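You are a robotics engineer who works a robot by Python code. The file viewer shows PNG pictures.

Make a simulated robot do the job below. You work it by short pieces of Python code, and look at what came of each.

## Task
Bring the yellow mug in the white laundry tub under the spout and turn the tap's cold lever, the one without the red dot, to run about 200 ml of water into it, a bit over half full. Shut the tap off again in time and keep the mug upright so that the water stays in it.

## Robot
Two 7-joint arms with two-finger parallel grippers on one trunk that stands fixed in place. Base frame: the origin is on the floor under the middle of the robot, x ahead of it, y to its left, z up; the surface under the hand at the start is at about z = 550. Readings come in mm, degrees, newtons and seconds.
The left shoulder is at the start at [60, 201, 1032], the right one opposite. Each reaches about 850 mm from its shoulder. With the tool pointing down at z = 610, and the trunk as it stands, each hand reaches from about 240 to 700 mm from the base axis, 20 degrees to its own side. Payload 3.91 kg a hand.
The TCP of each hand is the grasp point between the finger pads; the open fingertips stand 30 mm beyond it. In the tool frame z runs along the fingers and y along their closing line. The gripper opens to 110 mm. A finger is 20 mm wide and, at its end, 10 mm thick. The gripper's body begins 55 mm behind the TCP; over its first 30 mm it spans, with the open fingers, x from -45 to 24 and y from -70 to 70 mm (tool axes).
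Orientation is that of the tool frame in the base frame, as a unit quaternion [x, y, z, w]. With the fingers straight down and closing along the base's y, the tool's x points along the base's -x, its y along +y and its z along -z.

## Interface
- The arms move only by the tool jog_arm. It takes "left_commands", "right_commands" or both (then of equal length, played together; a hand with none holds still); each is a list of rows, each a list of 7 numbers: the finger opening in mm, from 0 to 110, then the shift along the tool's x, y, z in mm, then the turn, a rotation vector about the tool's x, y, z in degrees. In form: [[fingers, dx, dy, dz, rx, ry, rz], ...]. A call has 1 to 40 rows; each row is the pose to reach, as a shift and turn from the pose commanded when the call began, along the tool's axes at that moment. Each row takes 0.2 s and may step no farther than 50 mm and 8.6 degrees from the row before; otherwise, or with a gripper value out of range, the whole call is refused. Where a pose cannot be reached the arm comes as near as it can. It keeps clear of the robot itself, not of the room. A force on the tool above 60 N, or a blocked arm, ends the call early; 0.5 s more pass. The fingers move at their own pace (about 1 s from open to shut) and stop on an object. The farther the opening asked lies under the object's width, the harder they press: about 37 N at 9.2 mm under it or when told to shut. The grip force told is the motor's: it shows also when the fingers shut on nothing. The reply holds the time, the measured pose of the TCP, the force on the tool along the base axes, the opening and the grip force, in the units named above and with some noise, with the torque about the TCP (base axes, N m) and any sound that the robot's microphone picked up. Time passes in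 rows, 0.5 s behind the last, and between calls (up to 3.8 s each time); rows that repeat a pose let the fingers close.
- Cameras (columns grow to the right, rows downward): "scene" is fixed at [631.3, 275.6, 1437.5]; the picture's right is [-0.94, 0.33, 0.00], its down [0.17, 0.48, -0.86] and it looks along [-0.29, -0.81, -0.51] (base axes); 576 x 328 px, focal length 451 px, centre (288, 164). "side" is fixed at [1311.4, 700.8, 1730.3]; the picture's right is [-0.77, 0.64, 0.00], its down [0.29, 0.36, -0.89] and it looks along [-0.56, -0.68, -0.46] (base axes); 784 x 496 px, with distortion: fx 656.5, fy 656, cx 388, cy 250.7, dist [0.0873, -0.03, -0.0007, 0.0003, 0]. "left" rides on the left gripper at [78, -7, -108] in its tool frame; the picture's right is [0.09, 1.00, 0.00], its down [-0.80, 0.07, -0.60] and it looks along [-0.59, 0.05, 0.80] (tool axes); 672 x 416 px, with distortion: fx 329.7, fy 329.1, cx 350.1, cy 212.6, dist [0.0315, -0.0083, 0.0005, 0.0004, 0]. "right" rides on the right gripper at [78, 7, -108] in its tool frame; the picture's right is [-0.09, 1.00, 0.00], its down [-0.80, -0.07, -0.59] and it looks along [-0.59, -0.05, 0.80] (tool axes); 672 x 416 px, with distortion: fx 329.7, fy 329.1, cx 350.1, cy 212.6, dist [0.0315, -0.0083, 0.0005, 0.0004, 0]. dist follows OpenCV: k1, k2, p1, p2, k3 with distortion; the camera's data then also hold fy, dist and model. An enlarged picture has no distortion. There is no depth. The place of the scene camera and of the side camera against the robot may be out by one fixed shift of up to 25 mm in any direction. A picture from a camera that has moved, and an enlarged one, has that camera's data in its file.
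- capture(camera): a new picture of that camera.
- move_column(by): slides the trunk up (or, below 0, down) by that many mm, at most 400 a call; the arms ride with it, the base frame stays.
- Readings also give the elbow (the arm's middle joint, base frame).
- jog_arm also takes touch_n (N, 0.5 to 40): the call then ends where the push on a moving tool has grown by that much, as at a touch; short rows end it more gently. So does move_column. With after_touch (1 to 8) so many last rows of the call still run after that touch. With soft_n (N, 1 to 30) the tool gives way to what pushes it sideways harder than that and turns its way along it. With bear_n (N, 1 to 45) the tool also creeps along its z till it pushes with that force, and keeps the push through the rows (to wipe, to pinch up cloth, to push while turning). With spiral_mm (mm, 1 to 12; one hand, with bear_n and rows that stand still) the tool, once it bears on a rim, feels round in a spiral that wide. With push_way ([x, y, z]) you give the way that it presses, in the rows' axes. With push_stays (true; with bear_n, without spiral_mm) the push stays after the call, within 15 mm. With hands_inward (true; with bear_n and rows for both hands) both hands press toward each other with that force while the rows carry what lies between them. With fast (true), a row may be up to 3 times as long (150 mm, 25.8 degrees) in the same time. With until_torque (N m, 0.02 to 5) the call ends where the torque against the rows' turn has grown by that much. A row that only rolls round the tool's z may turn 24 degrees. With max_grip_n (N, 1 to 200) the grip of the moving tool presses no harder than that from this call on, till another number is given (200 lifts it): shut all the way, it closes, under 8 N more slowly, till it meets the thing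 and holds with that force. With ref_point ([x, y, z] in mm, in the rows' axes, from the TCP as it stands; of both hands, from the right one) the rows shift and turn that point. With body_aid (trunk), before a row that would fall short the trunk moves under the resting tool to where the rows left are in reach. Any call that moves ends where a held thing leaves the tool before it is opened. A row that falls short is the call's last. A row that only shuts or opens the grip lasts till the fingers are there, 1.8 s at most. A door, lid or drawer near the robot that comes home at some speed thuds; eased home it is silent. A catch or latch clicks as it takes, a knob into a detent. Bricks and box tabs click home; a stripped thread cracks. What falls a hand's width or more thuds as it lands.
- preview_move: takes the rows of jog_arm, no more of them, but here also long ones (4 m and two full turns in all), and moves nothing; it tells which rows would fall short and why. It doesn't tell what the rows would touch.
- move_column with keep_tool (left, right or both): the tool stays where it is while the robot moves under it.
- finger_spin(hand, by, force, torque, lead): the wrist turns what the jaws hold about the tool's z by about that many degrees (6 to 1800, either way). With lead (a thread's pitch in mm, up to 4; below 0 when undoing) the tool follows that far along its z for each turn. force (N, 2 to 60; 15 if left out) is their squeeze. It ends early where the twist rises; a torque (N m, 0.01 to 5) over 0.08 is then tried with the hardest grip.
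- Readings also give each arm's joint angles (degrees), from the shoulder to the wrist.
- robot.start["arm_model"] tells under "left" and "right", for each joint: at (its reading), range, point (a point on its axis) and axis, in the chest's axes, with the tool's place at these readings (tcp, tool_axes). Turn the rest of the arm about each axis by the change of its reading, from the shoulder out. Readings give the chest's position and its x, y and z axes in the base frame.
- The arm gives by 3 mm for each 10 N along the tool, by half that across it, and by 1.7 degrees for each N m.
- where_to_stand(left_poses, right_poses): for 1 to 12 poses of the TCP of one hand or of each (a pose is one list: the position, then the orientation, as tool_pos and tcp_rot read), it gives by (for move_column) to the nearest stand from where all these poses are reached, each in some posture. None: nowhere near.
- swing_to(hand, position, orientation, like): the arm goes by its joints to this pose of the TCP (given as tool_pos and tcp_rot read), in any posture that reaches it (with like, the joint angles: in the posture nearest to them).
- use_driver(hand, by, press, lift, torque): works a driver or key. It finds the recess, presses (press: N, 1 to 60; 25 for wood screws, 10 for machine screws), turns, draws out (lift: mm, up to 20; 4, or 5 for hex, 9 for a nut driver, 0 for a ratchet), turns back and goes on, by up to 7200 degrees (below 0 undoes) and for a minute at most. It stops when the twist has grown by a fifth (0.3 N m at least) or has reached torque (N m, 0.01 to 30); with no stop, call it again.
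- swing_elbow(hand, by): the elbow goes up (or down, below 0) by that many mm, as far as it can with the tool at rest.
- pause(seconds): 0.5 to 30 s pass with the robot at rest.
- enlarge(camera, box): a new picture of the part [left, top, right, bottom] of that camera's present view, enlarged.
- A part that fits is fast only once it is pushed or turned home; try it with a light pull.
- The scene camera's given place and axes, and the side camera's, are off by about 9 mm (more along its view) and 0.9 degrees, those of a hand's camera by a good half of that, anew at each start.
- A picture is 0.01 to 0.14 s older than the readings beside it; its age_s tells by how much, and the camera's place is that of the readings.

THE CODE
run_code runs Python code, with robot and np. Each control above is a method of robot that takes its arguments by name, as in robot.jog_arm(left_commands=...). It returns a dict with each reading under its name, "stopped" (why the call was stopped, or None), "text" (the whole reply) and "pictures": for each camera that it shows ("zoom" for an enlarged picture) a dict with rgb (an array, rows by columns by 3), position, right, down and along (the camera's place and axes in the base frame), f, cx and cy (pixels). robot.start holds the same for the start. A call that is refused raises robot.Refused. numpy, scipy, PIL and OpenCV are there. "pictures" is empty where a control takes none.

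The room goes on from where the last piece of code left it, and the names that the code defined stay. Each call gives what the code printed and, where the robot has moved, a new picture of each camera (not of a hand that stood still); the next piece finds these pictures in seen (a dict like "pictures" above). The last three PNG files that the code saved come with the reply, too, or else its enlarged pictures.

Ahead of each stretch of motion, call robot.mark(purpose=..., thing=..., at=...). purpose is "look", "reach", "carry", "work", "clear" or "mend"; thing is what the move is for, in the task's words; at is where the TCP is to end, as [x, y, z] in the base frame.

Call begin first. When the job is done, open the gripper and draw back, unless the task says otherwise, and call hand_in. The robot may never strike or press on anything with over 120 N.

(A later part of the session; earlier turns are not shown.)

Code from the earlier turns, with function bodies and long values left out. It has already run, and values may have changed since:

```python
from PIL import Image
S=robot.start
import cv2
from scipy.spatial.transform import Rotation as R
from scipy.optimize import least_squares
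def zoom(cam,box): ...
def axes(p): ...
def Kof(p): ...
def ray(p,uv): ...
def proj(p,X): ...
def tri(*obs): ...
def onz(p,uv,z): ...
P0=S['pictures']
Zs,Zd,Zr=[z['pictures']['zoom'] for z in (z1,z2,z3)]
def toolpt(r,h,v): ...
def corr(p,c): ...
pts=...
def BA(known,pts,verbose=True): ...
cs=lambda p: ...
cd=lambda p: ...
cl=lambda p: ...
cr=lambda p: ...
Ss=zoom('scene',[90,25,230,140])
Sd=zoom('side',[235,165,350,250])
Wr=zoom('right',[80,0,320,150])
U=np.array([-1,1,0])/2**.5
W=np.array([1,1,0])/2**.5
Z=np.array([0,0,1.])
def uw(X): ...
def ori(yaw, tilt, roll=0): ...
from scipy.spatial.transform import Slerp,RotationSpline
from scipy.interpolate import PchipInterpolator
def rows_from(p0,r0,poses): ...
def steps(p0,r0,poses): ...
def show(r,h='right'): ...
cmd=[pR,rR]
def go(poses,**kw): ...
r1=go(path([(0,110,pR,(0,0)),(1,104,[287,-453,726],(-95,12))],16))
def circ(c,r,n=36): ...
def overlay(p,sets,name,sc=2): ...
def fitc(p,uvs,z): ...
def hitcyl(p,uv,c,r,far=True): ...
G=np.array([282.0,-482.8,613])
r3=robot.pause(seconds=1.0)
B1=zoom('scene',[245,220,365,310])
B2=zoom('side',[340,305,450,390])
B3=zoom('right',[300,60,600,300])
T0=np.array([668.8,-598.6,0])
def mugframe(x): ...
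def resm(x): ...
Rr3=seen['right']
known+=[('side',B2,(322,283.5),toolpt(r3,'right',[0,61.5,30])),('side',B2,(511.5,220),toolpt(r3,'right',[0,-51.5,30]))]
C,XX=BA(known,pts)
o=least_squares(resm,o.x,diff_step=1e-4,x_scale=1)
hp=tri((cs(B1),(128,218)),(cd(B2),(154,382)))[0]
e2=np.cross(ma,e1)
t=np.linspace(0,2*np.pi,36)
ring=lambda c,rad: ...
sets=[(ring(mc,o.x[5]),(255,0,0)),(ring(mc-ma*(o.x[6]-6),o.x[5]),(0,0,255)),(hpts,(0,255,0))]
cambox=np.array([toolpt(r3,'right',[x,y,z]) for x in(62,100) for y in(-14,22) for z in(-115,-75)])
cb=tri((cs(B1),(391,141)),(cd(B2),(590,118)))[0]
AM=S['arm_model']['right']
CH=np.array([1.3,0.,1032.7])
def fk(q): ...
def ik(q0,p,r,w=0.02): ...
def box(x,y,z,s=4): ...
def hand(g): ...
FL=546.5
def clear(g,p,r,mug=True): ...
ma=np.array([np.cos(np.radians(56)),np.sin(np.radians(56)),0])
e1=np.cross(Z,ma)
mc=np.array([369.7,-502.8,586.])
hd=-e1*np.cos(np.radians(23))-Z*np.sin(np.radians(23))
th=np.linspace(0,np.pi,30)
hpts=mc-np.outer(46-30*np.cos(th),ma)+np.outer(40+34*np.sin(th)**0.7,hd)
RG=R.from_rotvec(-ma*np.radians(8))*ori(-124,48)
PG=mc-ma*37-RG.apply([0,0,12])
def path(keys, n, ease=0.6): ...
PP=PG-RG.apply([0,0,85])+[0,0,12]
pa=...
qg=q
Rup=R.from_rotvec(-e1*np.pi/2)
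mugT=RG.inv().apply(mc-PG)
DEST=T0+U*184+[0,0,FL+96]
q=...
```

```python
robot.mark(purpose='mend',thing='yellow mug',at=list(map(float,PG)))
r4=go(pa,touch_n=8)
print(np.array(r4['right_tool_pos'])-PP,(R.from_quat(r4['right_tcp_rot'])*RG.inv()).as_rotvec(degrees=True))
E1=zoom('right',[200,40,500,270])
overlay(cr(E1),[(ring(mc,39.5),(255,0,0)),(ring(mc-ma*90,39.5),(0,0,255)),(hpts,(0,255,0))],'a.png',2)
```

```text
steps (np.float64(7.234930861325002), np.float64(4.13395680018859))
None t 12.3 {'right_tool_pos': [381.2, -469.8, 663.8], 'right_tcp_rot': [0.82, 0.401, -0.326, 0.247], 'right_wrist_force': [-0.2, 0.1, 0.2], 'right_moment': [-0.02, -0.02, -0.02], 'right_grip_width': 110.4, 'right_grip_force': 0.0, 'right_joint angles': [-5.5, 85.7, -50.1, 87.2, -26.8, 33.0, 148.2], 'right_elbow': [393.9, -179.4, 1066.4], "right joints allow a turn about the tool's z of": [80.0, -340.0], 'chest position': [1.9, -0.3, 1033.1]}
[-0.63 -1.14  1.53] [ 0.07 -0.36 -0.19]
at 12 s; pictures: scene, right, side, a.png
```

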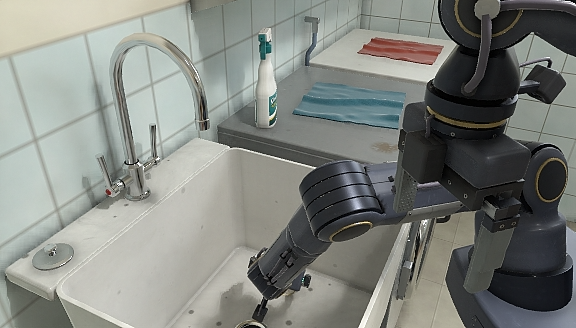

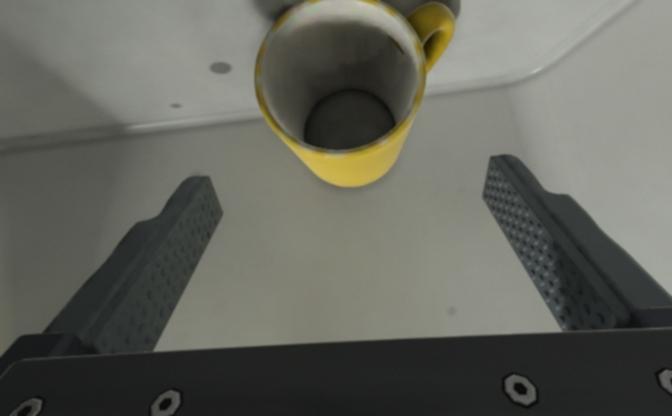

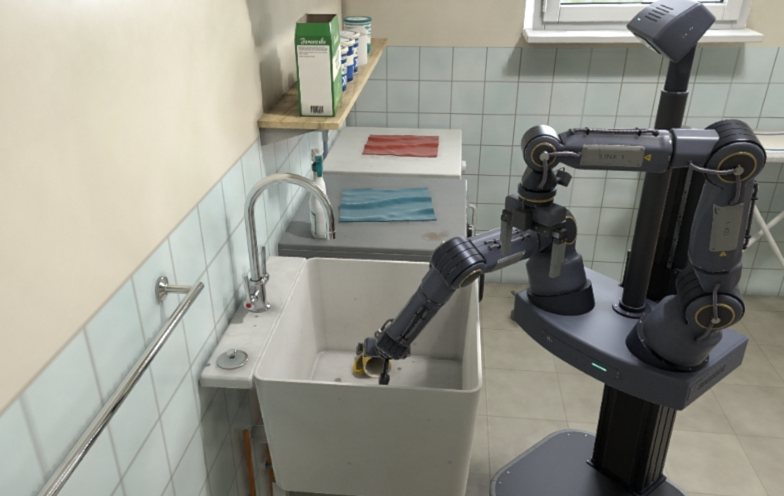

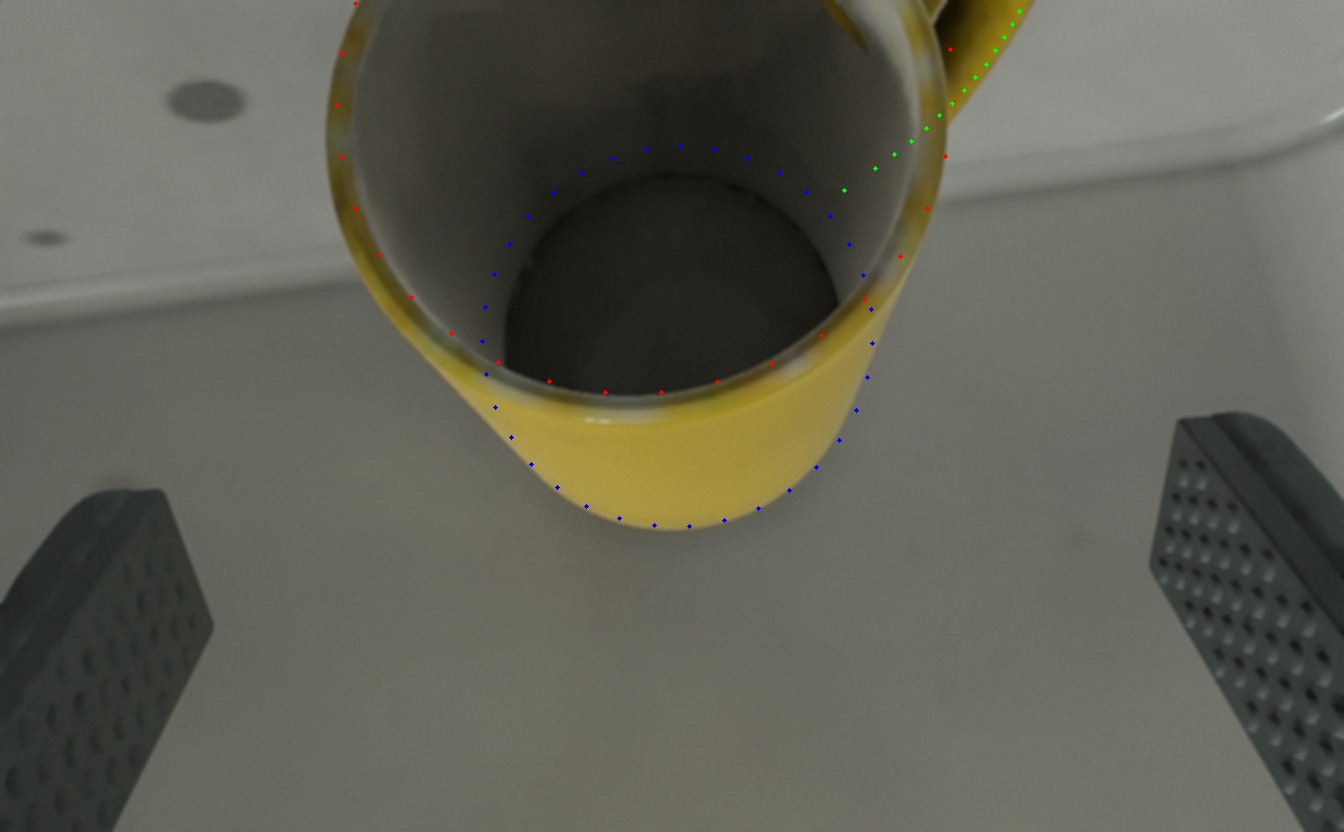

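```python
E0=zoom('right',[235,0,455,195])
PG=PG+e1*1.0
robot.mark(purpose='mend',thing='yellow mug',at=list(map(float,PG)))
r5=go(path([(0,110,cmd[0],RG),(1,110,PG,RG)],16,ease=0.3),touch_n=6)
if not r5['stopped'] and np.linalg.norm(r5['right_wrist_force'])<4:
    r6=go([(60,PG,RG)]*2,max_grip_n=40)
```

```text
steps (np.float64(6.6926629069026085), np.float64(1.55814721372118e-14))
None t 16.6 {'right_tool_pos': [352.1, -526.1, 594.0], 'right_tcp_rot': [0.82, 0.401, -0.326, 0.247], 'right_wrist_force': [-0.6, -1.0, 0.5], 'right_moment': [0.02, 0.01, 0.0], 'right_grip_width': 110.4, 'right_grip_force': 0.1, 'right_joint angles': [5.6, 94.8, -52.7, 78.1, -26.7, 27.2, 148.6], 'right_elbow': [394.6, -223.1, 993.4], "right joints allow a turn about the tool's z of": [70.0, -340.0], 'chest position': [1.8, -0.4, 1033.1]}
steps (np.float64(0.0), np.float64(0.0))
None t 18.0 {'right_tool_pos': [351.8, -526.2, 594.9], 'right_tcp_rot': [0.82, 0.401, -0.326, 0.247], 'right_wrist_force': [0.5, -1.1, -0.3], 'right_mean force': [-0.14, -0.59, 0.16], 'right_moment': [-0.04, 0.02, 0.04], 'right_grip_width': 77.9, 'right_grip_force': 36.8, 'right_joint angles': [5.5, 94.9, -52.7, 78.3, -26.7, 27.1, 148.5], 'right_elbow': [394.6, -223.1, 993.4], "right joints allow a turn about the tool's z of": [70.0, -340.0], 'chest position': [1.8, -0.5, 1033.1]}
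at 18 s; pictures: scene, right, side, 052_zoom.png
```

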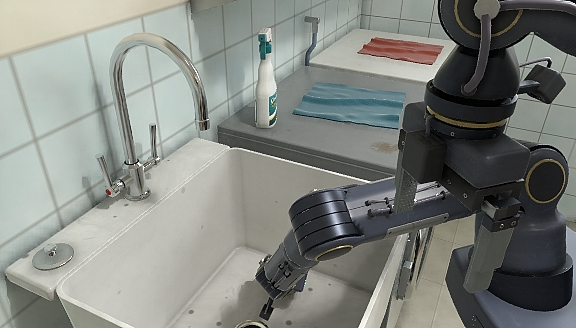

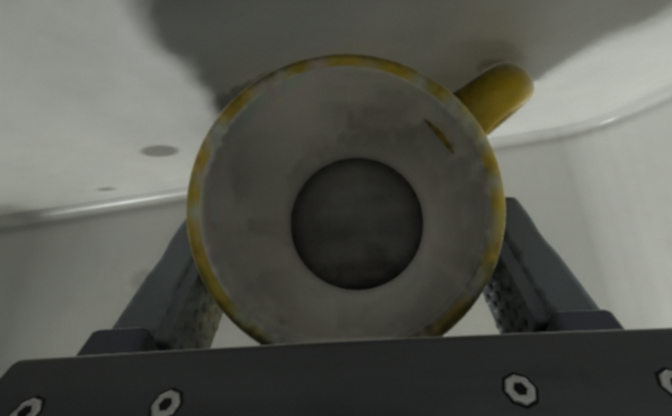

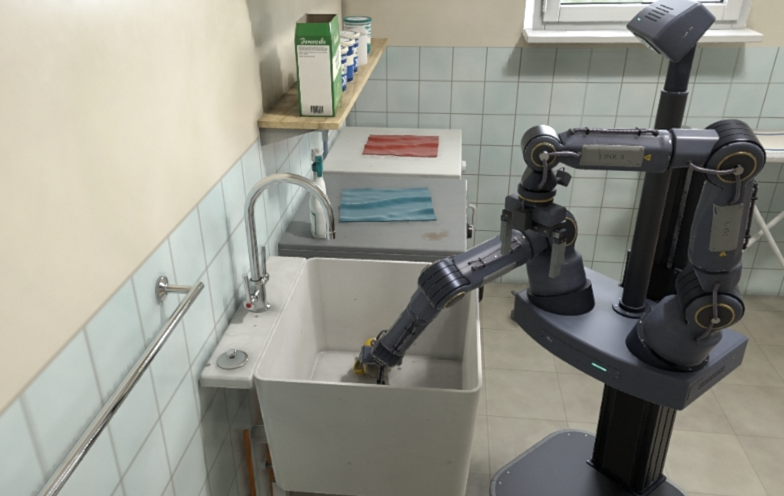

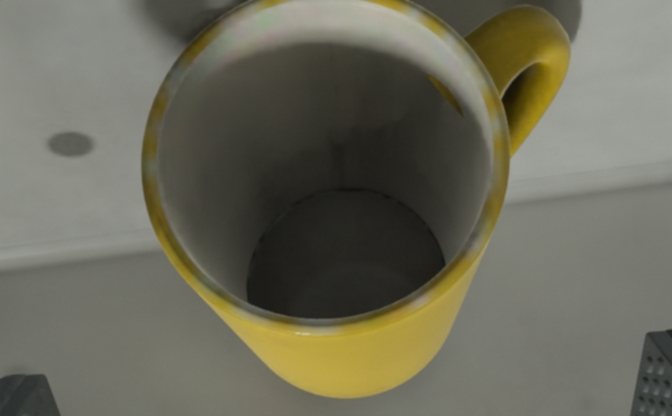

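```python
H1=zoom('right',[170,40,540,360])
Image.fromarray(cv2.resize(H1['rgb'],None,fx=2,fy=2,interpolation=cv2.INTER_CUBIC)).save('a.png')
print('back foot',[uw(onz(cr(Wr),uv,549)) for uv in[(340,245),(570,412)]])
SP=tri((cs(Ss),(408.5,268)),(cd(Sd),(613.5,386)),(cr(Zr),(446,296)))[0];print('spout',SP,uw(SP),uw(XX['drain']),uw(XX['coldtop']),uw(XX['hottop']))
mugT=RG.inv().apply(mc+e1*1.0-PG)
RD=Rup*RG; DEST=T0+U*184.5+W*(-1.5)+[0,0,FL+96]; PD=DEST-RD.apply(mugT)
pb=path([(0,60,PG,RG),(0.22,60,PG+[15,20,60],Slerp([0,1],R.concatenate([RG,RD]))(0.06)),(0.65,60,PG*.35+PD*.65+[0,10,70],Slerp([0,1],R.concatenate([RG,RD]))(0.66)),(1,60,PD+[0,0,30],RD)],28)
q=np.array(r6['right_joint angles'])
mloc=np.r_[RG.inv().apply(np.r_[ring(mc,40),ring(mc-ma*96,40),hpts]-PG)]
for g,p,r in pb[1::2]:
    q=ik(q,p,r);F=fk(q)[2];m_=uw(p+r.apply(mloc)); print(p,q,uw(F[3]),uw(F[5]),m_.min(0))
print(steps(*cmd,pb))
```

```text
back foot [array([  89.42, -233.43,  549.  ]), array([ 88.21, -18.82, 549.  ])]
spout [ 533.55 -463.25 1078.63] [ 191.34    0.07 1078.63] [273.5   -2.43 548.21] [ -0.59 -76.63 991.9 ] [ -0.11  74.42 992.13]
[ 353.15 -521.05  606.95] [  4.42  93.34 -52.44  79.8  -26.83  27.43 147.8 ] [ 461.46   76.35 1006.25] [325.74 -22.99 743.39] [ 204.96 -242.23  558.8 ]
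[ 355.92 -515.77  624.76] [  2.73  90.26 -52.11  82.96 -27.04  26.79 146.82] [ 462.83   79.37 1026.68] [327.09 -19.5  763.65] [ 206.85 -236.5   575.51]
[ 361.15 -509.76  643.24] [  1.41  86.25 -51.31  85.95 -27.26  26.06 145.18] [ 462.61   78.48 1051.58] [326.73 -16.24 787.11] [ 207.63 -228.52  591.78]
[ 368.69 -504.    655.23] [  1.17  82.33 -49.84  87.7  -27.34  25.33 143.18] [ 459.64   72.26 1073.68] [324.05 -14.18 806.25] [ 206.75 -219.3   600.55]
[ 382.98 -498.49  662.71] [  3.74  75.87 -45.65  88.65 -27.29  23.36 138.77] [ 446.5   48.  1103.8] [314.14 -19.24 829.32] [ 201.48 -206.15  600.87]
[ 405.03 -493.17  669.2 ] [ 11.31  66.53 -36.09  88.39 -26.58  21.41 130.2 ] [ 424.06   -7.11 1139.25] [295.32 -35.88 856.45] [ 191.34 -187.3   597.41]
[ 430.98 -488.39  674.05] [ 24.55  58.8  -20.29  85.88 -23.48  21.91 117.54] [ 403.9   -85.32 1156.93] [271.09 -61.81 875.52] [ 178.48 -162.92  594.35]
[ 455.92 -484.49  676.76] [ 38.92  56.69  -3.1   81.42 -18.05  25.13 104.01] [ 393.81 -156.51 1147.17] [247.05 -88.55 880.29] [ 165.48 -136.04  594.1 ]
[ 475.51 -481.63  676.9 ] [ 48.45  58.65   8.89  76.58 -13.37  29.15  94.36] [ 390.55 -199.77 1124.76] [ 228.47 -107.4   874.61] [ 154.96 -113.05  595.  ]
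[ 491.89 -479.3   672.89] [54.58 62.44 17.25 71.4  -9.72 33.23 87.22] [ 389.1  -226.33 1096.79] [ 213.27 -121.24  861.38] [145.95 -92.78 593.46]
[ 505.92 -477.49  665.91] [58.42 67.   23.24 65.88 -6.88 37.35 81.68] [ 388.68 -241.86 1066.82] [ 200.43 -131.65  843.67] [137.98 -74.84 589.83]
[ 517.35 -476.25  657.82] [60.53 71.46 27.37 60.44 -4.77 41.27 77.54] [ 389.07 -248.86 1038.92] [ 190.06 -138.95  825.15] [131.24 -60.02 585.2 ]
[ 526.05 -475.51  650.23] [61.48 75.27 30.11 55.55 -3.28 44.69 74.61] [ 389.92 -250.24 1015.89] [ 182.21 -143.71  808.8 ] [125.91 -48.76 580.62]
[ 531.91 -475.17  644.42] [61.79 78.03 31.77 51.78 -2.32 47.27 72.75] [ 390.82 -248.97  999.56] [ 176.91 -146.51  796.76] [122.2  -41.24 576.02]
(np.float64(13.545077703221047), np.float64(7.233004835338312))
at 18 s; pictures: a.png
```

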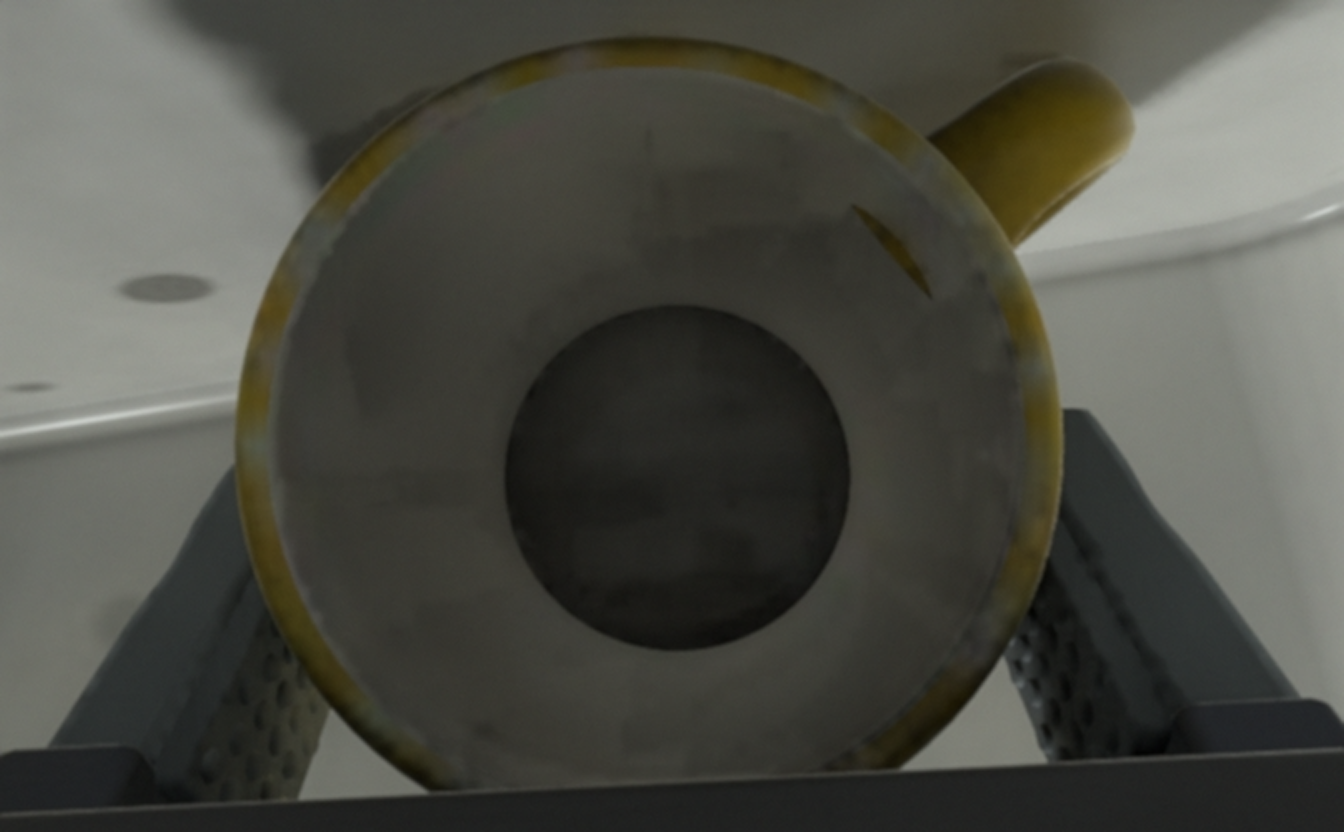

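```python
SL=Slerp([0,1],R.concatenate([RG,RD]))
pb=path([(0,60,PG,RG),(0.2,60,PG+[15,20,60],SL(0.08)),(0.65,60,PG*.35+PD*.65+[0,10,70],SL(0.64)),(1,60,PD+[0,0,30],RD)],34,ease=0.4)
robot.mark(purpose='carry',thing='yellow mug',at=list(map(float,PD)))
r7=go(pb)
print(uw(r7['right_elbow']))
```

```text
steps (np.float64(9.673290436529435), np.float64(4.681401461830728))
None t 25.2 {'right_tool_pos': [531.3, -477.4, 646.4], 'right_tcp_rot': [0.853, 0.379, 0.328, -0.146], 'right_wrist_force': [0.3, 0.5, -2.6], 'right_moment': [-0.01, 0.05, 0.0], 'right_grip_width': 77.8, 'right_grip_force': 36.9, 'right_joint angles': [62.8, 77.5, 33.4, 53.2, -4.2, 46.7, 73.7], 'right_elbow': [211.1, -501.8, 1001.4], "right joints allow a turn about the tool's z of": [120.0, -270.0], 'chest position': [2.5, -0.8, 1032.4]}
[ 392.09 -255.19 1001.4 ]
at 25 s; pictures: scene, right, side
```

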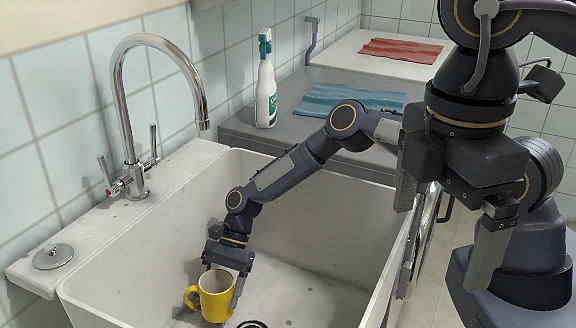

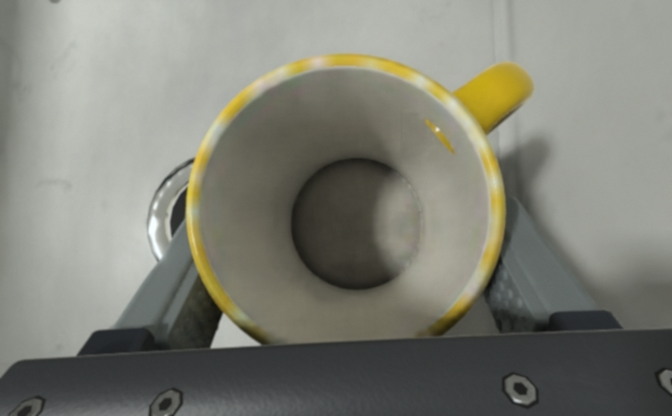

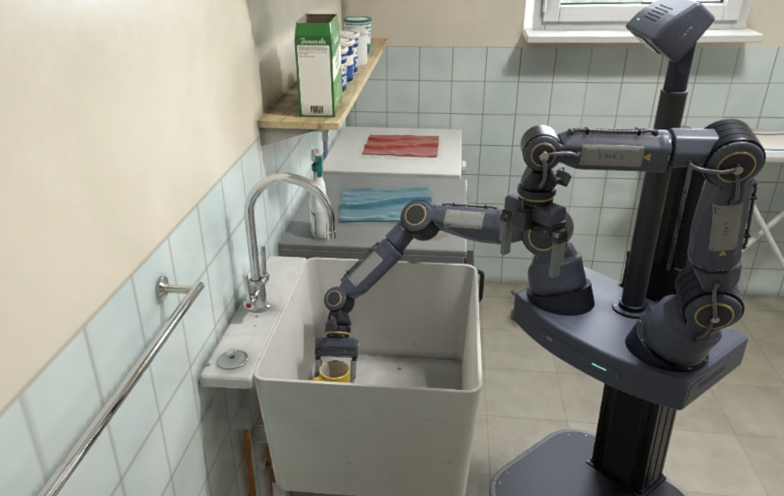

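```python
H2=zoom('right',[170,40,540,360]); J1=zoom('scene',[165,255,275,328]); J2=zoom('side',[300,345,370,392]); J3=zoom('left',[30,10,190,130])
mcur=toolpt(r7,'right',mugT); print(mcur,uw(mcur))
o1,d1=ray(cr(H2),(649/2,449/2)); o2,d2=ray(cr(H2),(677.5/2,477.5/2))
f=H2['f']; Dist=f*40/(413.5/2); print('dist',Dist,'inner r',376/413.5*40,'bottom r at 89',172.5/2/f*(Dist+89))
top=o1+d1*Dist;bot=o2+d2*(Dist+89); print(uw(top),uw(bot),np.degrees((top-bot)/89))
sets=[(circ(mcur,40),(255,0,0)),(circ(mcur-[0,0,90],40),(0,0,255))]
overlay(cs(J1),sets,'a.png',1);overlay(cd(J2),sets,'b.png',1);overlay(cl(J3),sets,'c.png',1)
```

```text
[ 536.66 -471.48  674.49] [183.32  -3.54 674.49]
dist 83.32769044740024 inner r 36.37243047158404 bottom r at 89 34.509550269533946
[184.55  -7.68 674.45] [184.14  -4.47 585.34] [-1.65 -1.28 57.37]
at 25 s; pictures: a.png, b.png, c.png
```

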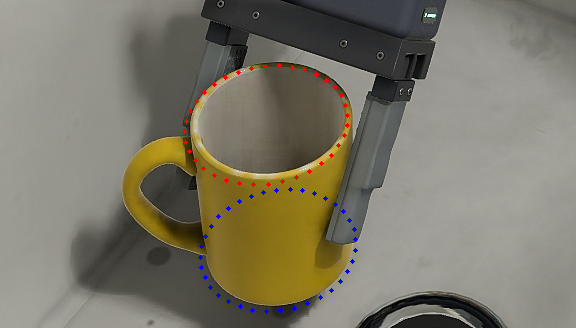

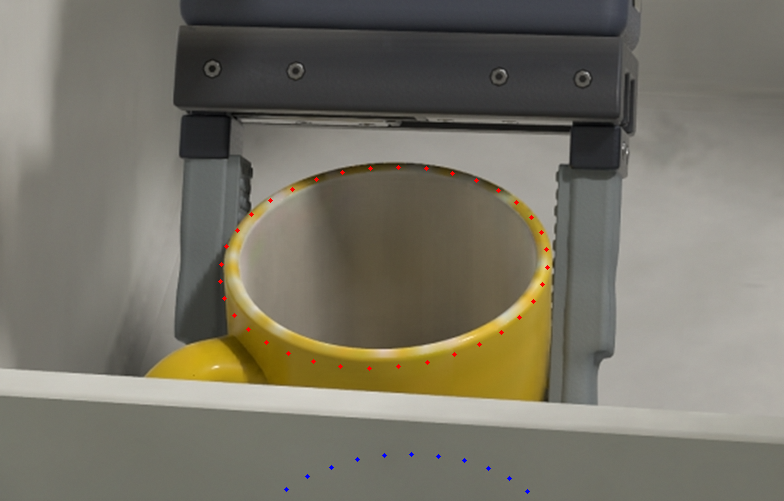

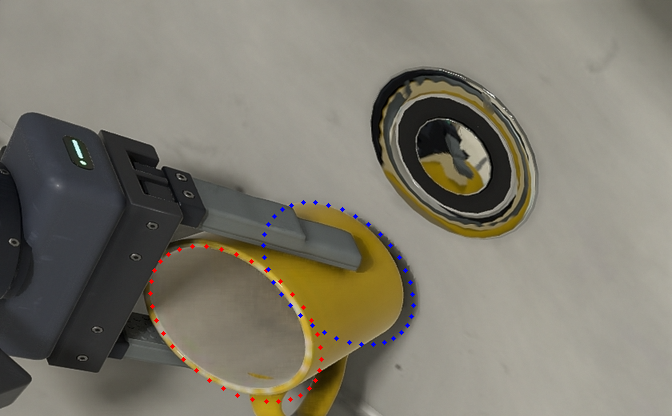

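```python
ax=(top-bot)/np.linalg.norm(top-bot); Rc=R.from_rotvec(np.cross(ax,Z))
RD2=Rc*RD
pm=np.array(r7['right_tool_pos']); top2=pm+Rc.apply(top-pm)
tgt=T0+U*187+W*0; sh=tgt-top2; sh[2]=0; print(sh)
robot.mark(purpose='carry',thing='yellow mug',at=list(map(float,cmd[0]+sh+[0,0,-32])))
r8=go(path([(0,60,cmd[0],RD),(0.4,60,cmd[0]+sh+[0,0,-23],RD2),(1,60,cmd[0]+sh+[0,0,-38],RD2)],14,ease=0),touch_n=4)
print(r8['text'])
```

```text
[2.89 6.54 0.  ]
steps (np.float64(5.280803622461103), np.float64(0.5255619500020697))
stopped in row 12 (right hand): the force on the tool changed by as much as was asked; the commanded pose now lies on the row's line, as far along as the tool got t 28.0 {'right_tool_pos': [534.5, -470.4, 613.4], 'right_tcp_rot': [0.858, 0.381, 0.313, -0.141], 'right_wrist_force': [-0.5, 0.2, -2.9], 'right_moment': [0.0, 0.03, -0.03], 'right_grip_width': 77.8, 'right_grip_force': 36.8, 'right_joint angles': [60.6, 81.6, 31.4, 49.0, -4.7, 45.8, 73.6], 'right_elbow': [223.4, -490.9, 978.6], "right joints allow a turn about the tool's z of": [110.0, -270.0], 'chest position': [2.4, -0.7, 1032.4]}
time: 28.0
left_tool_pos: [377.0, -10.0, 1156.3]
left_tcp_rot: [0.0, 1.0, 0.001, 0.0]
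left_wrist_force: [0.2, 0.8, -0.3]
left_moment: [0.02, 0.0, 0.04]
left_grip_width: 109.9
left_grip_force: 0.1
left_joint angles: [-47.9, 24.1, -4.9, 79.2, -12.5, 90.8, 44.6]
left_elbow: [153.4, 211.8, 1361.6]
right_tool_pos: [534.5, -470.4, 613.4]
right_tcp_rot: [0.858, 0.381, 0.313, -0.141]
right_wrist_force: [-0.5, 0.2, -2.9]
right_moment: [0.0, 0.03, -0.03]
right_grip_width: 77.8
right_grip_force: 36.8
right_joint angles: [60.6, 81.6, 31.4, 49.0, -4.7, 45.8, 73.6]
right_elbow: [223.4, -490.9, 978.6]
right joints allow a turn about the tool's z of: [110.0, -270.0]
trunk travel left (down, up): [-477.0, 113.0]
chest position: [2.4, -0.7, 1032.4]
chest axes: [[1.0, 0.0, -0.0019], [0.0, 1.0, 0.0016], [0.0019, -0.0016, 1.0]]
stops so far: 1, the hardest at 66 N
stopped in row 12 (right hand): the force on the tool changed by as much as was asked; the commanded pose now lies on the row's line, as far along as the tool got
at 28 s; pictures: scene, right, side
```

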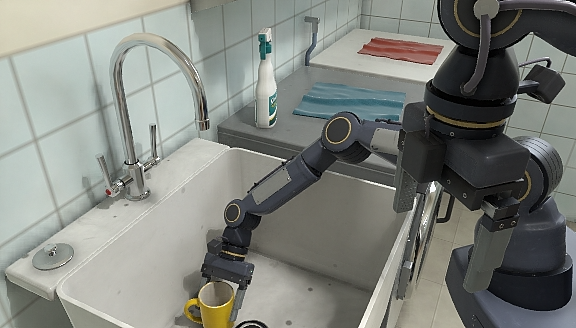

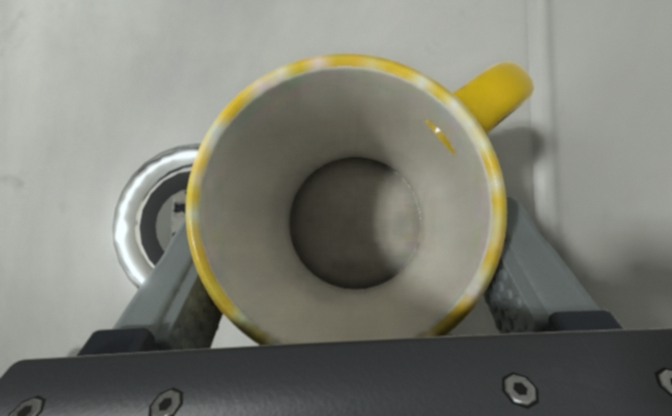

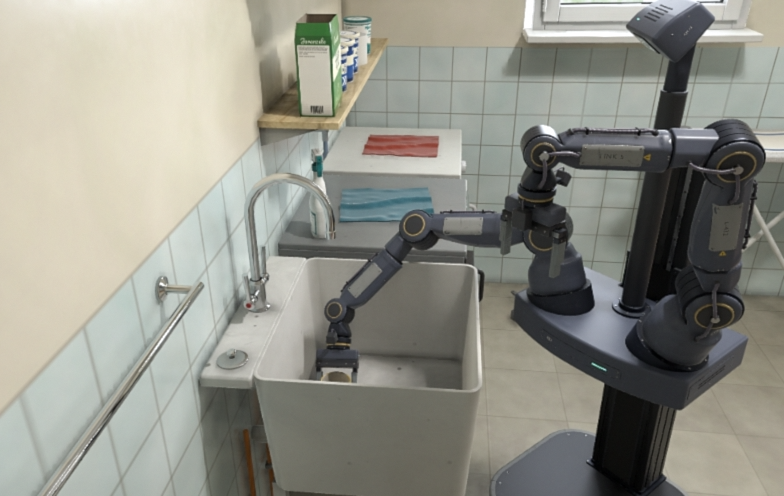

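```python
HUB=np.array([615.0,-653.2,906.7]); LG=HUB+[0,0,66]
q0=np.array(r8['right_joint angles'])
a_=np.linspace(0,np.pi,20)
neck=np.r_[[T0+Z*z for z in np.arange(860,1125,10)],T0+np.outer(95.5-95.5*np.cos(a_),U)+np.outer(1117+95.5*np.sin(a_),Z),[T0+U*191+Z*z for z in np.arange(1062,1125,10)]]
stream=np.array([T0+U*191+Z*z for z in np.arange(640,1062,10)])
def armpts(q):
    F=fk(q)[2]; return np.r_[np.linspace(F[1],F[3],15),np.linspace(F[3],F[5],15)]
def dmin(A,B): return np.linalg.norm(A[:,None]-B[None],axis=2).min()
for yaw,tilt in[(-30,60),(-20,60),(-30,75),(-20,75),(-30,40),(-20,40),(-10,50)]:
    RL=ori(yaw,tilt); PL=LG-RL.apply([0,0,12]); PLp=PL-RL.apply([0,0,65])
    SL=Slerp([0,1],R.concatenate([cmd[1],RL]))
    pc=path([(0,105,cmd[0],cmd[1]),(0.25,105,cmd[0]+[0,0,90]-W*10,cmd[1]),(0.7,70,T0+U*150-W*70+Z*900,SL(0.7)),(1,50,PLp,RL)],10)
    q=q0
    for g,p,r in pc: q=ik(q,p,r)
    print(yaw,tilt,'pre',q,uw(fk(q)[2][3]))
    for ang in(0,15,30,45):
        Rr=R.from_rotvec(-W*np.radians(ang)); p=HUB+Rr.apply(PL-HUB); r=Rr*RL; q=ik(q,p,r)
        Hh=p+r.apply(np.vstack(list(hand(16).values())))
        print('   ',ang,q,uw(p),uw(fk(q)[2][5]),'neck',round(dmin(Hh,neck)-13),'stream',round(min(dmin(Hh,stream),dmin(armpts(q),stream)-55)),'minz',round(Hh[:,2].min()))
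```

```text
-30 60 pre [ 27.68  27.95 -17.09  84.   -69.35  -7.98  56.76] [ 491.8  -171.15 1288.7 ]
    0 [ 43.94  38.66   8.1   69.74 -70.02   1.78  46.98] [  9.47 -79.34 978.7 ] [ 181.02 -125.25 1081.13] neck 42 stream 72 minz 941
    15 [ 26.93  40.17 -21.66  81.55 -21.06 -29.09  10.8 ] [ 27.77 -79.34 973.65] [ 219.92 -125.32 1028.28] neck 41 stream 57 minz 900
    30 [ 27.43  45.54 -23.07  86.65 -12.3  -53.56   1.31] [ 44.13 -79.34 964.03] [ 243.89 -125.27  967.05] neck 44 stream 43 minz 860
    45 [ 30.16  54.04 -22.32  84.97  -8.82 -75.1   -3.31] [ 57.44 -79.34 950.51] [ 251.18 -125.27  901.72] neck 51 stream 36 minz 814
-20 60 pre [ 76.9   37.04  52.78  79.91 -58.87  10.45  10.8 ] [ 482.41 -313.51 1218.89]
    0 [ 67.95  47.58  50.25  66.35 -61.27  13.86   7.66] [  8.85 -81.04 978.7 ] [ 169.78 -156.06 1081.18] neck 40 stream 85 minz 941
    15 [ 60.08  40.96  26.04  78.73 -34.84 -18.21 -10.37] [ 27.17 -81.04 973.81] [ 209.11 -156.09 1031.16] neck 39 stream 69 minz 902
    30 [ 61.51  45.04  24.5   84.48 -33.52 -41.29 -20.3 ] [ 43.59 -81.04 964.34] [ 234.2  -156.05  972.65] neck 43 stream 56 minz 863
    45 [ 62.79  52.91  24.01  83.66 -38.98 -60.86 -26.53] [ 57.01 -81.04 950.95] [ 243.27 -156.04  909.64] neck 51 stream 51 minz 819
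-30 75 pre [ 10.84  38.72 -46.99  92.6  -29.06 -39.15  33.17] [ 475.05  -92.58 1267.59]
    0 [ 16.63  47.44 -43.22  76.62 -30.62 -33.12  39.31] [ 10.63 -79.65 975.81] [ 201.91 -130.9  1028.85] neck 43 stream 71 minz 903
    15 [ 15.91  53.02 -45.63  82.4  -11.43 -54.29  23.35] [ 28.13 -79.65 970.55] [ 226.62 -130.9   972.3 ] neck 41 stream 57 minz 867
    30 [ 18.93  60.36 -43.89  81.77  -1.1  -73.92  15.39] [ 43.68 -79.65 960.95] [ 235.85 -130.89  911.25] neck 45 stream 45 minz 824
    45 [ 23.51  69.04 -41.53  74.74   5.93 -90.04  10.13] [ 56.22 -79.65 947.65] [ 228.98 -130.89  849.91] neck 50 stream 43 minz 787
-20 75 pre [ 37.81  32.19 -14.92  88.07 -50.87 -36.4   30.77] [ 468.95 -191.14 1264.33]
    0 [ 37.41  41.85 -13.21  73.01 -53.22 -30.95  36.25] [  9.94 -81.55 975.81] [ 189.41 -165.23 1028.85] neck 40 stream 83 minz 903
    15 [ 37.49  45.13 -15.03  79.26 -34.75 -50.76  13.43] [ 27.47 -81.55 970.73] [ 214.55 -165.23  975.53] neck 39 stream 70 minz 868
    30 [ 39.81  51.61 -14.02  79.33 -29.01 -70.09   1.7 ] [ 43.08 -81.55 961.29] [ 225.04 -165.22  917.5 ] neck 45 stream 63 minz 827
    45 [ 42.37  60.37 -12.98  73.22 -27.53 -86.47  -5.76] [ 55.73 -81.55 948.14] [ 220.15 -165.21  858.74] neck 50 stream 60 minz 791
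-30 40 pre [ 54.95  35.54  36.13  61.1  -46.02  41.64  11.57] [ 458.91 -242.78 1236.71]
    0 [ 51.19  46.06  34.33  50.35 -48.26  41.1    9.3 ] [  6.88 -78.65 981.89] [ 134.19 -112.74 1138.92] neck 31 stream 90 minz 952
    15 [ 40.97  36.4    6.05  71.66 -54.98   8.59  30.9 ] [ 26.09 -78.65 977.4 ] [ 189.65 -112.78 1096.18] neck 41 stream 61 minz 951
    30 [ 20.92  38.76 -27.36  84.61 -15.54 -23.69   5.83] [ 43.48 -78.65 968.09] [ 232.22 -112.77 1040.45] neck 44 stream 43 minz 906
    45 [ 20.97  44.81 -29.43  90.49  -6.44 -49.49  -1.75] [ 57.87 -78.65 954.6 ] [ 258.92 -112.73  975.63] neck 50 stream 31 minz 860
-20 40 pre [ 61.72  38.81  46.17  57.6  -41.79  44.91  -5.3 ] [ 453.42 -265.81 1216.93]
    0 [ 55.87  48.76  43.48  47.27 -44.75  44.33  -7.06] [  6.43 -79.91 981.89] [ 125.88 -135.58 1138.92] neck 40 stream 94 minz 952
    15 [ 57.11  39.41  30.5   69.48 -50.63  14.08   6.1 ] [ 25.65 -79.91 977.52] [ 181.64 -135.6  1098.3 ] neck 40 stream 69 minz 950
    30 [ 43.27  35.7    2.98  83.   -23.45 -18.12 -12.  ] [ 43.08 -79.91 968.32] [ 225.03 -135.61 1044.6 ] neck 43 stream 52 minz 908
    45 [ 43.82  40.19   0.87  89.52 -19.41 -43.73 -20.7 ] [ 57.55 -79.91 954.93] [ 253.04 -135.57  981.51] neck 49 stream 40 minz 864
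-10 50 pre [ 76.58  44.08  63.91  64.04 -41.42  36.3  -20.71] [ 462.73 -321.18 1183.12]
    0 [ 66.94  52.68  59.57  52.91 -44.98  36.56 -22.02] [  6.96 -81.92 980.41] [ 135.64 -171.97 1112.17] neck 38 stream 103 minz 953
    15 [ 73.07  47.72  53.94  70.98 -48.35   9.64 -18.92] [ 25.79 -81.92 975.95] [ 184.16 -171.98 1069.93] neck 38 stream 81 minz 929
    30 [ 73.    45.87  44.21  81.55 -41.2  -16.88 -28.99] [ 42.81 -81.92 966.77] [ 220.11 -171.98 1016.55] neck 43 stream 66 minz 889
    45 [ 74.9   51.79  43.26  85.49 -45.06 -37.34 -37.85] [ 56.88 -81.92 953.5 ] [ 241.04 -171.96  955.69] neck 51 stream 59 minz 851
at 28 s; pictures: none, as the robot has not moved
```

```python
RL=ori(-22,72); PL=LG-RL.apply([0,0,12]); PLp=PL-RL.apply([0,0,60])
p0=cmd[0]+[0,0,-0.6]; ro=RD2
p1=p0+[0,0,75]-W*12+U*3
pc0=path([(0,105,p0,ro),(1,105,p1,ro)],9,ease=0.5)
SL=Slerp([0,1],R.concatenate([ro,RL]))
pc=path([(0,105,p0,ro),(0.25,105,p1,ro),(0.72,70,T0+U*165-W*65+Z*905,SL(0.68)),(1,55,PLp,RL)],36,ease=0.5)
q=q0
mugc=T0+U*187
for g,p,r in pc[1::2]:
    q=ik(q,p,r);Hh=p+r.apply(np.vstack(list(hand(g).values())));hu=uw(Hh);A=armpts(q);au=uw(A)
    low=hu[hu[:,2]<875]; al=au[au[:,2]<910]
    dm=np.hypot(np.maximum(np.linalg.norm((Hh-mugc)[:,:2],axis=1)-40,0),np.maximum(Hh[:,2]-642,0)).min()
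    print(uw(p),q,'neck',round(min(dmin(Hh,neck)-13,dmin(A,neck)-68)),'back',round(low[:,0].min()-85) if len(low) else '-','side',round(al[:,1].min()+268-50) if len(al) else '-','mug',round(dm))
print(steps(p0,ro,pc)); print(robot.preview_move(right_commands=rows_from(*cmd,pc))['text'])
qq=np.array(r1['right_joint angles'])
for g,p,r in path([(0,1,np.array([287,-453,726.]),ori(-95,12)),(1,1,G,ori(-95,12))],7): qq=ik(qq,p,r);print(p,qq)
```

```text
[186.51  -5.42 620.89] [60.53 80.95 31.17 49.14 -4.72 46.43 74.15] neck 161 back 27 side 23 mug 12
[187.35  -7.07 631.71] [60.96 79.08 31.22 51.38 -4.62 46.04 74.71] neck 158 back 28 side 20 mug 12
[188.01  -9.31 645.4 ] [61.43 76.82 31.31 53.85 -4.47 45.77 75.4 ] neck 155 back 28 side 23 mug 11
[188.42 -12.12 662.1 ] [61.93 74.17 31.47 56.47 -4.27 45.71 76.2 ] neck 152 back 29 side 27 mug 10
[188.6  -15.37 681.88] [62.44 71.17 31.7  59.13 -3.98 45.91 77.14] neck 141 back 29 side 39 mug 14
[188.52 -19.23 705.57] [62.74 67.22 31.77 62.61 -4.36 45.35 77.58] neck 131 back 29 side 45 mug 36
[187.79 -24.45 734.7 ] [62.19 61.02 31.02 68.58 -7.36 41.58 76.12] neck 123 back 30 side 76 mug 58
[186.17 -30.92 767.86] [ 60.49  53.27  29.2   76.14 -12.95  35.06  73.52] neck 108 back 33 side - mug 83
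[183.41 -38.36 803.05] [ 57.2   44.94  25.44  84.32 -20.8   26.28  70.99] neck 78 back 42 side - mug 113
[179.34 -46.44 838.04] [ 51.06  37.11  17.67  92.04 -30.24  15.68  69.62] neck 70 back 45 side - mug 146
[173.86 -54.78 870.59] [ 39.01  31.13   1.81  98.23 -37.01   3.44  67.53] neck 63 back 47 side - mug 181
[166.96 -62.99 898.76] [ 26.35  28.61 -15.03 102.09 -34.79  -7.72  57.91] neck 48 back 60 side - mug 217
[156.51 -70.89 922.07] [ 21.67  27.66 -22.29 103.28 -33.94 -14.92  49.25] neck 43 back - side - mug 248
[139.14 -78.63 942.43] [ 21.32  27.68 -24.92 101.93 -36.15 -20.35  43.47] neck 40 back - side - mug 279
[118.32 -86.   959.88] [ 22.8   28.51 -25.73  98.9  -40.03 -24.76  40.2 ] neck 41 back - side - mug 291
[ 97.18 -92.74 974.42] [ 24.8   29.88 -25.99  94.97 -44.24 -28.46  38.58] neck 46 back - side - mug 293
[ 78.05 -98.62 986.09] [ 26.72  31.5  -26.13  90.83 -47.95 -31.54  37.87] neck 55 back - side - mug 297
[  62.47 -103.41  994.95] [ 28.32  33.04 -26.27  87.07 -50.83 -34.    37.61] neck 61 back - side - mug 301
(np.float64(18.201192510807), np.float64(9.544178995056017))
every row is in reach
[ 286.55 -455.69  715.79] [ 16.15  48.42 -37.27 118.21 -76.42  -1.61 133.85]
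[ 285.83 -459.95  699.64] [ 14.31  53.72 -41.52 116.52 -71.98  -6.63 131.96]
[ 284.96 -465.15  679.94] [ 14.27  58.93 -43.76 114.26 -68.03 -10.47 130.24]
[ 284.04 -470.65  659.06] [ 15.18  63.64 -44.79 111.65 -64.93 -13.21 129.05]
[ 283.17 -475.85  639.36] [ 16.44  67.6  -45.16 108.97 -62.7  -15.   128.35]
[ 282.45 -480.11  623.21] [ 17.65  70.58 -45.22 106.64 -61.26 -16.03 127.99]
[ 282.  -482.8  613. ] [ 18.48  72.36 -45.17 105.1  -60.5  -16.51 127.86]
at 28 s; pictures: scene, side
```

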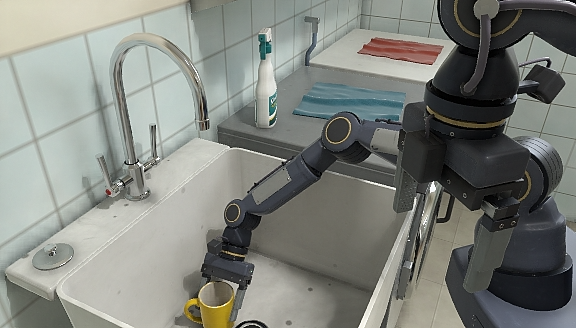

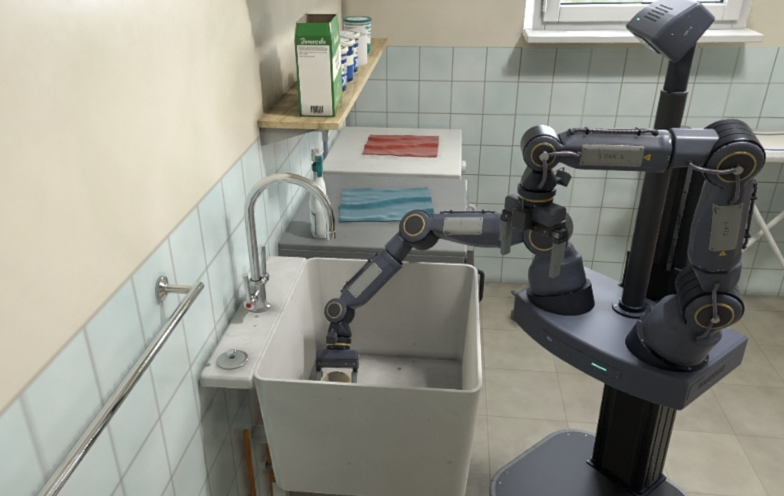

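```python
robot.mark(purpose='clear',thing='yellow mug',at=list(map(float,p1)))
r9=go([(60,p0,cmd[1]),(106,p0,cmd[1]),(106,p0,cmd[1])])
if r9['right_grip_width']>102:
    r10=go(path([(0,106,cmd[0],cmd[1]),(1,106,p1,cmd[1])],12,ease=0.4),touch_n=6)
    K1=zoom('right',[220,0,480,250])
```

```text
steps (np.float64(0.6000000000000227), np.float64(0.0))
None t 29.4 {'right_tool_pos': [534.7, -470.0, 613.6], 'right_tcp_rot': [0.858, 0.38, 0.314, -0.143], 'right_wrist_force': [0.1, 0.4, -0.4], 'right_mean force': [-0.14, -0.29, -0.11], 'right_moment': [-0.01, 0.01, -0.01], 'right_grip_width': 105.4, 'right_grip_force': 0.0, 'right_joint angles': [60.5, 81.6, 31.3, 48.9, -4.6, 46.0, 73.7], 'right_elbow': [223.4, -490.9, 978.6], "right joints allow a turn about the tool's z of": [110.0, -270.0], 'chest position': [2.3, -0.6, 1032.4]}
steps (np.float64(7.566124399316125), np.float64(0.0))
None t 32.9 {'right_tool_pos': [523.1, -475.8, 689.2], 'right_tcp_rot': [0.859, 0.38, 0.313, -0.141], 'right_wrist_force': [-0.8, -0.4, 1.0], 'right_moment': [0.01, 0.02, -0.01], 'right_grip_width': 105.4, 'right_grip_force': 0.1, 'right_joint angles': [62.7, 69.2, 31.2, 61.5, -2.6, 45.1, 76.7], 'right_elbow': [206.3, -509.0, 1049.8], "right joints allow a turn about the tool's z of": [120.0, -280.0], 'chest position': [2.2, -0.6, 1032.4]}
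at 33 s; pictures: scene, right, side, 069_zoom.png
```

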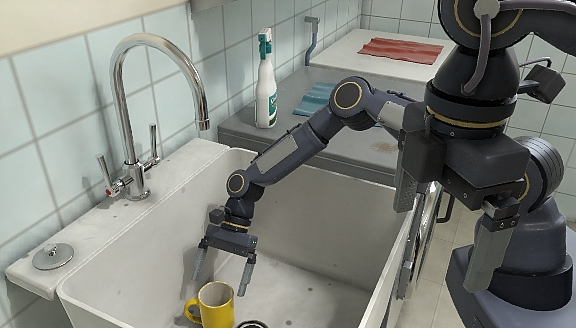

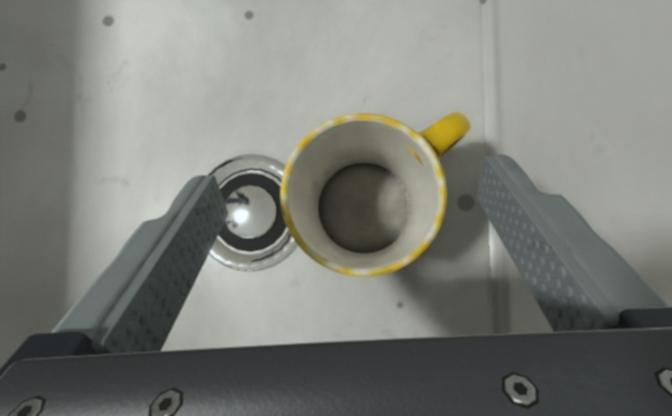

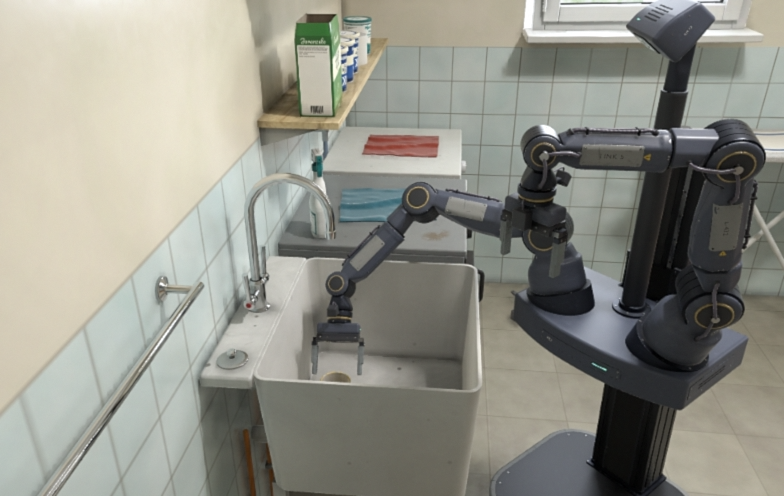

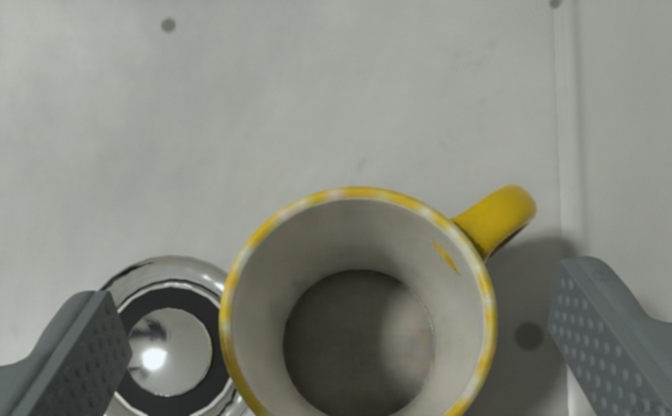

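```python
K2=zoom('right',[270,105,460,285])
Image.fromarray(cv2.resize(K2['rgb'],None,fx=2,fy=2,interpolation=cv2.INTER_CUBIC)).save('a.png')
print(H1['f'],K2['f'],uw(cr(H2)['position']),uw(cr(K2)['position']))
SL=Slerp([0,1],R.concatenate([cmd[1],RL]))
pc=path([(0,106,cmd[0],cmd[1]),(0.3,90,T0+U*185-W*55+Z*800,SL(0.27)),(0.65,70,T0+U*160-W*95+Z*905,SL(0.66)),(1,55,PLp,RL)],36,ease=0.4)
q=np.array(r10['right_joint angles'])
for g,p,r in pc[1::3]:
    q=ik(q,p,r);Hh=p+r.apply(np.vstack(list(hand(g).values())));hu=uw(Hh);A=armpts(q);au=uw(A)
    low=hu[hu[:,2]<875]; al=au[au[:,2]<910]
    print(uw(p),q,'neck',round(min(dmin(Hh,neck)-13,dmin(A,neck)-68)),'back',round(low[:,0].min()-85) if len(low) else '-','side',round(al[:,1].min()+268-50) if len(al) else '-')
print(steps(*cmd,pc))
print('bottle',uw(tri((cs(P0['scene']),(265,122)),(cd(P0['side']),(320,234)))[0]))
```

```text
430.7 762.5 [179.67 -16.05 757.22] [186.17 -17.94 800.22]
[189.09 -21.33 702.73] [62.53 66.72 30.78 63.65 -4.13 43.65 75.52] neck 133 back 30 side 46
[189.43 -30.48 729.29] [62.5  60.74 30.12 69.69 -7.04 39.85 73.63] neck 129 back 33 side 72
[188.73 -40.96 759.24] [ 62.08  54.14  29.2   75.86 -10.84  35.44  71.33] neck 119 back 35 side -
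[186.21 -51.87 790.72] [ 61.11  47.39  27.79  81.79 -15.63  30.33  68.71] neck 101 back 40 side -
[181.65 -62.62 822.07] [ 59.3   40.82  25.33  87.51 -21.71  23.9   65.91] neck 89 back 43 side -
[175.97 -73.89 852.52] [ 55.95  34.54  20.38  93.32 -29.36  15.21  63.26] neck 85 back 44 side -
[168.43 -85.38 881.59] [ 49.19  29.28  10.4   98.23 -36.37   4.58  60.16] neck 73 back 60 side -
[158.2  -96.59 909.01] [ 40.99  26.16  -1.78 101.18 -37.35  -6.1   51.73] neck 67 back 51 side -
[ 140.76 -103.33  934.25] [ 37.49  25.46  -7.82 101.02 -37.85 -14.21  42.35] neck 62 back - side -
[ 117.26 -105.33  956.61] [ 37.02  26.4   -9.91  98.16 -40.66 -20.28  35.83] neck 58 back - side -
[  92.14 -104.92  975.6 ] [ 37.7   28.27 -10.47  93.68 -44.8  -24.81  32.02] neck 58 back - side -
[  69.14 -103.78  990.79] [ 38.63  30.45 -10.54  88.67 -49.12 -28.14  30.14] neck 62 back - side -
(np.float64(11.206096809699856), np.float64(5.538877228353071))
bottle [  62.77 -460.65  847.18]
at 33 s; pictures: a.png
```

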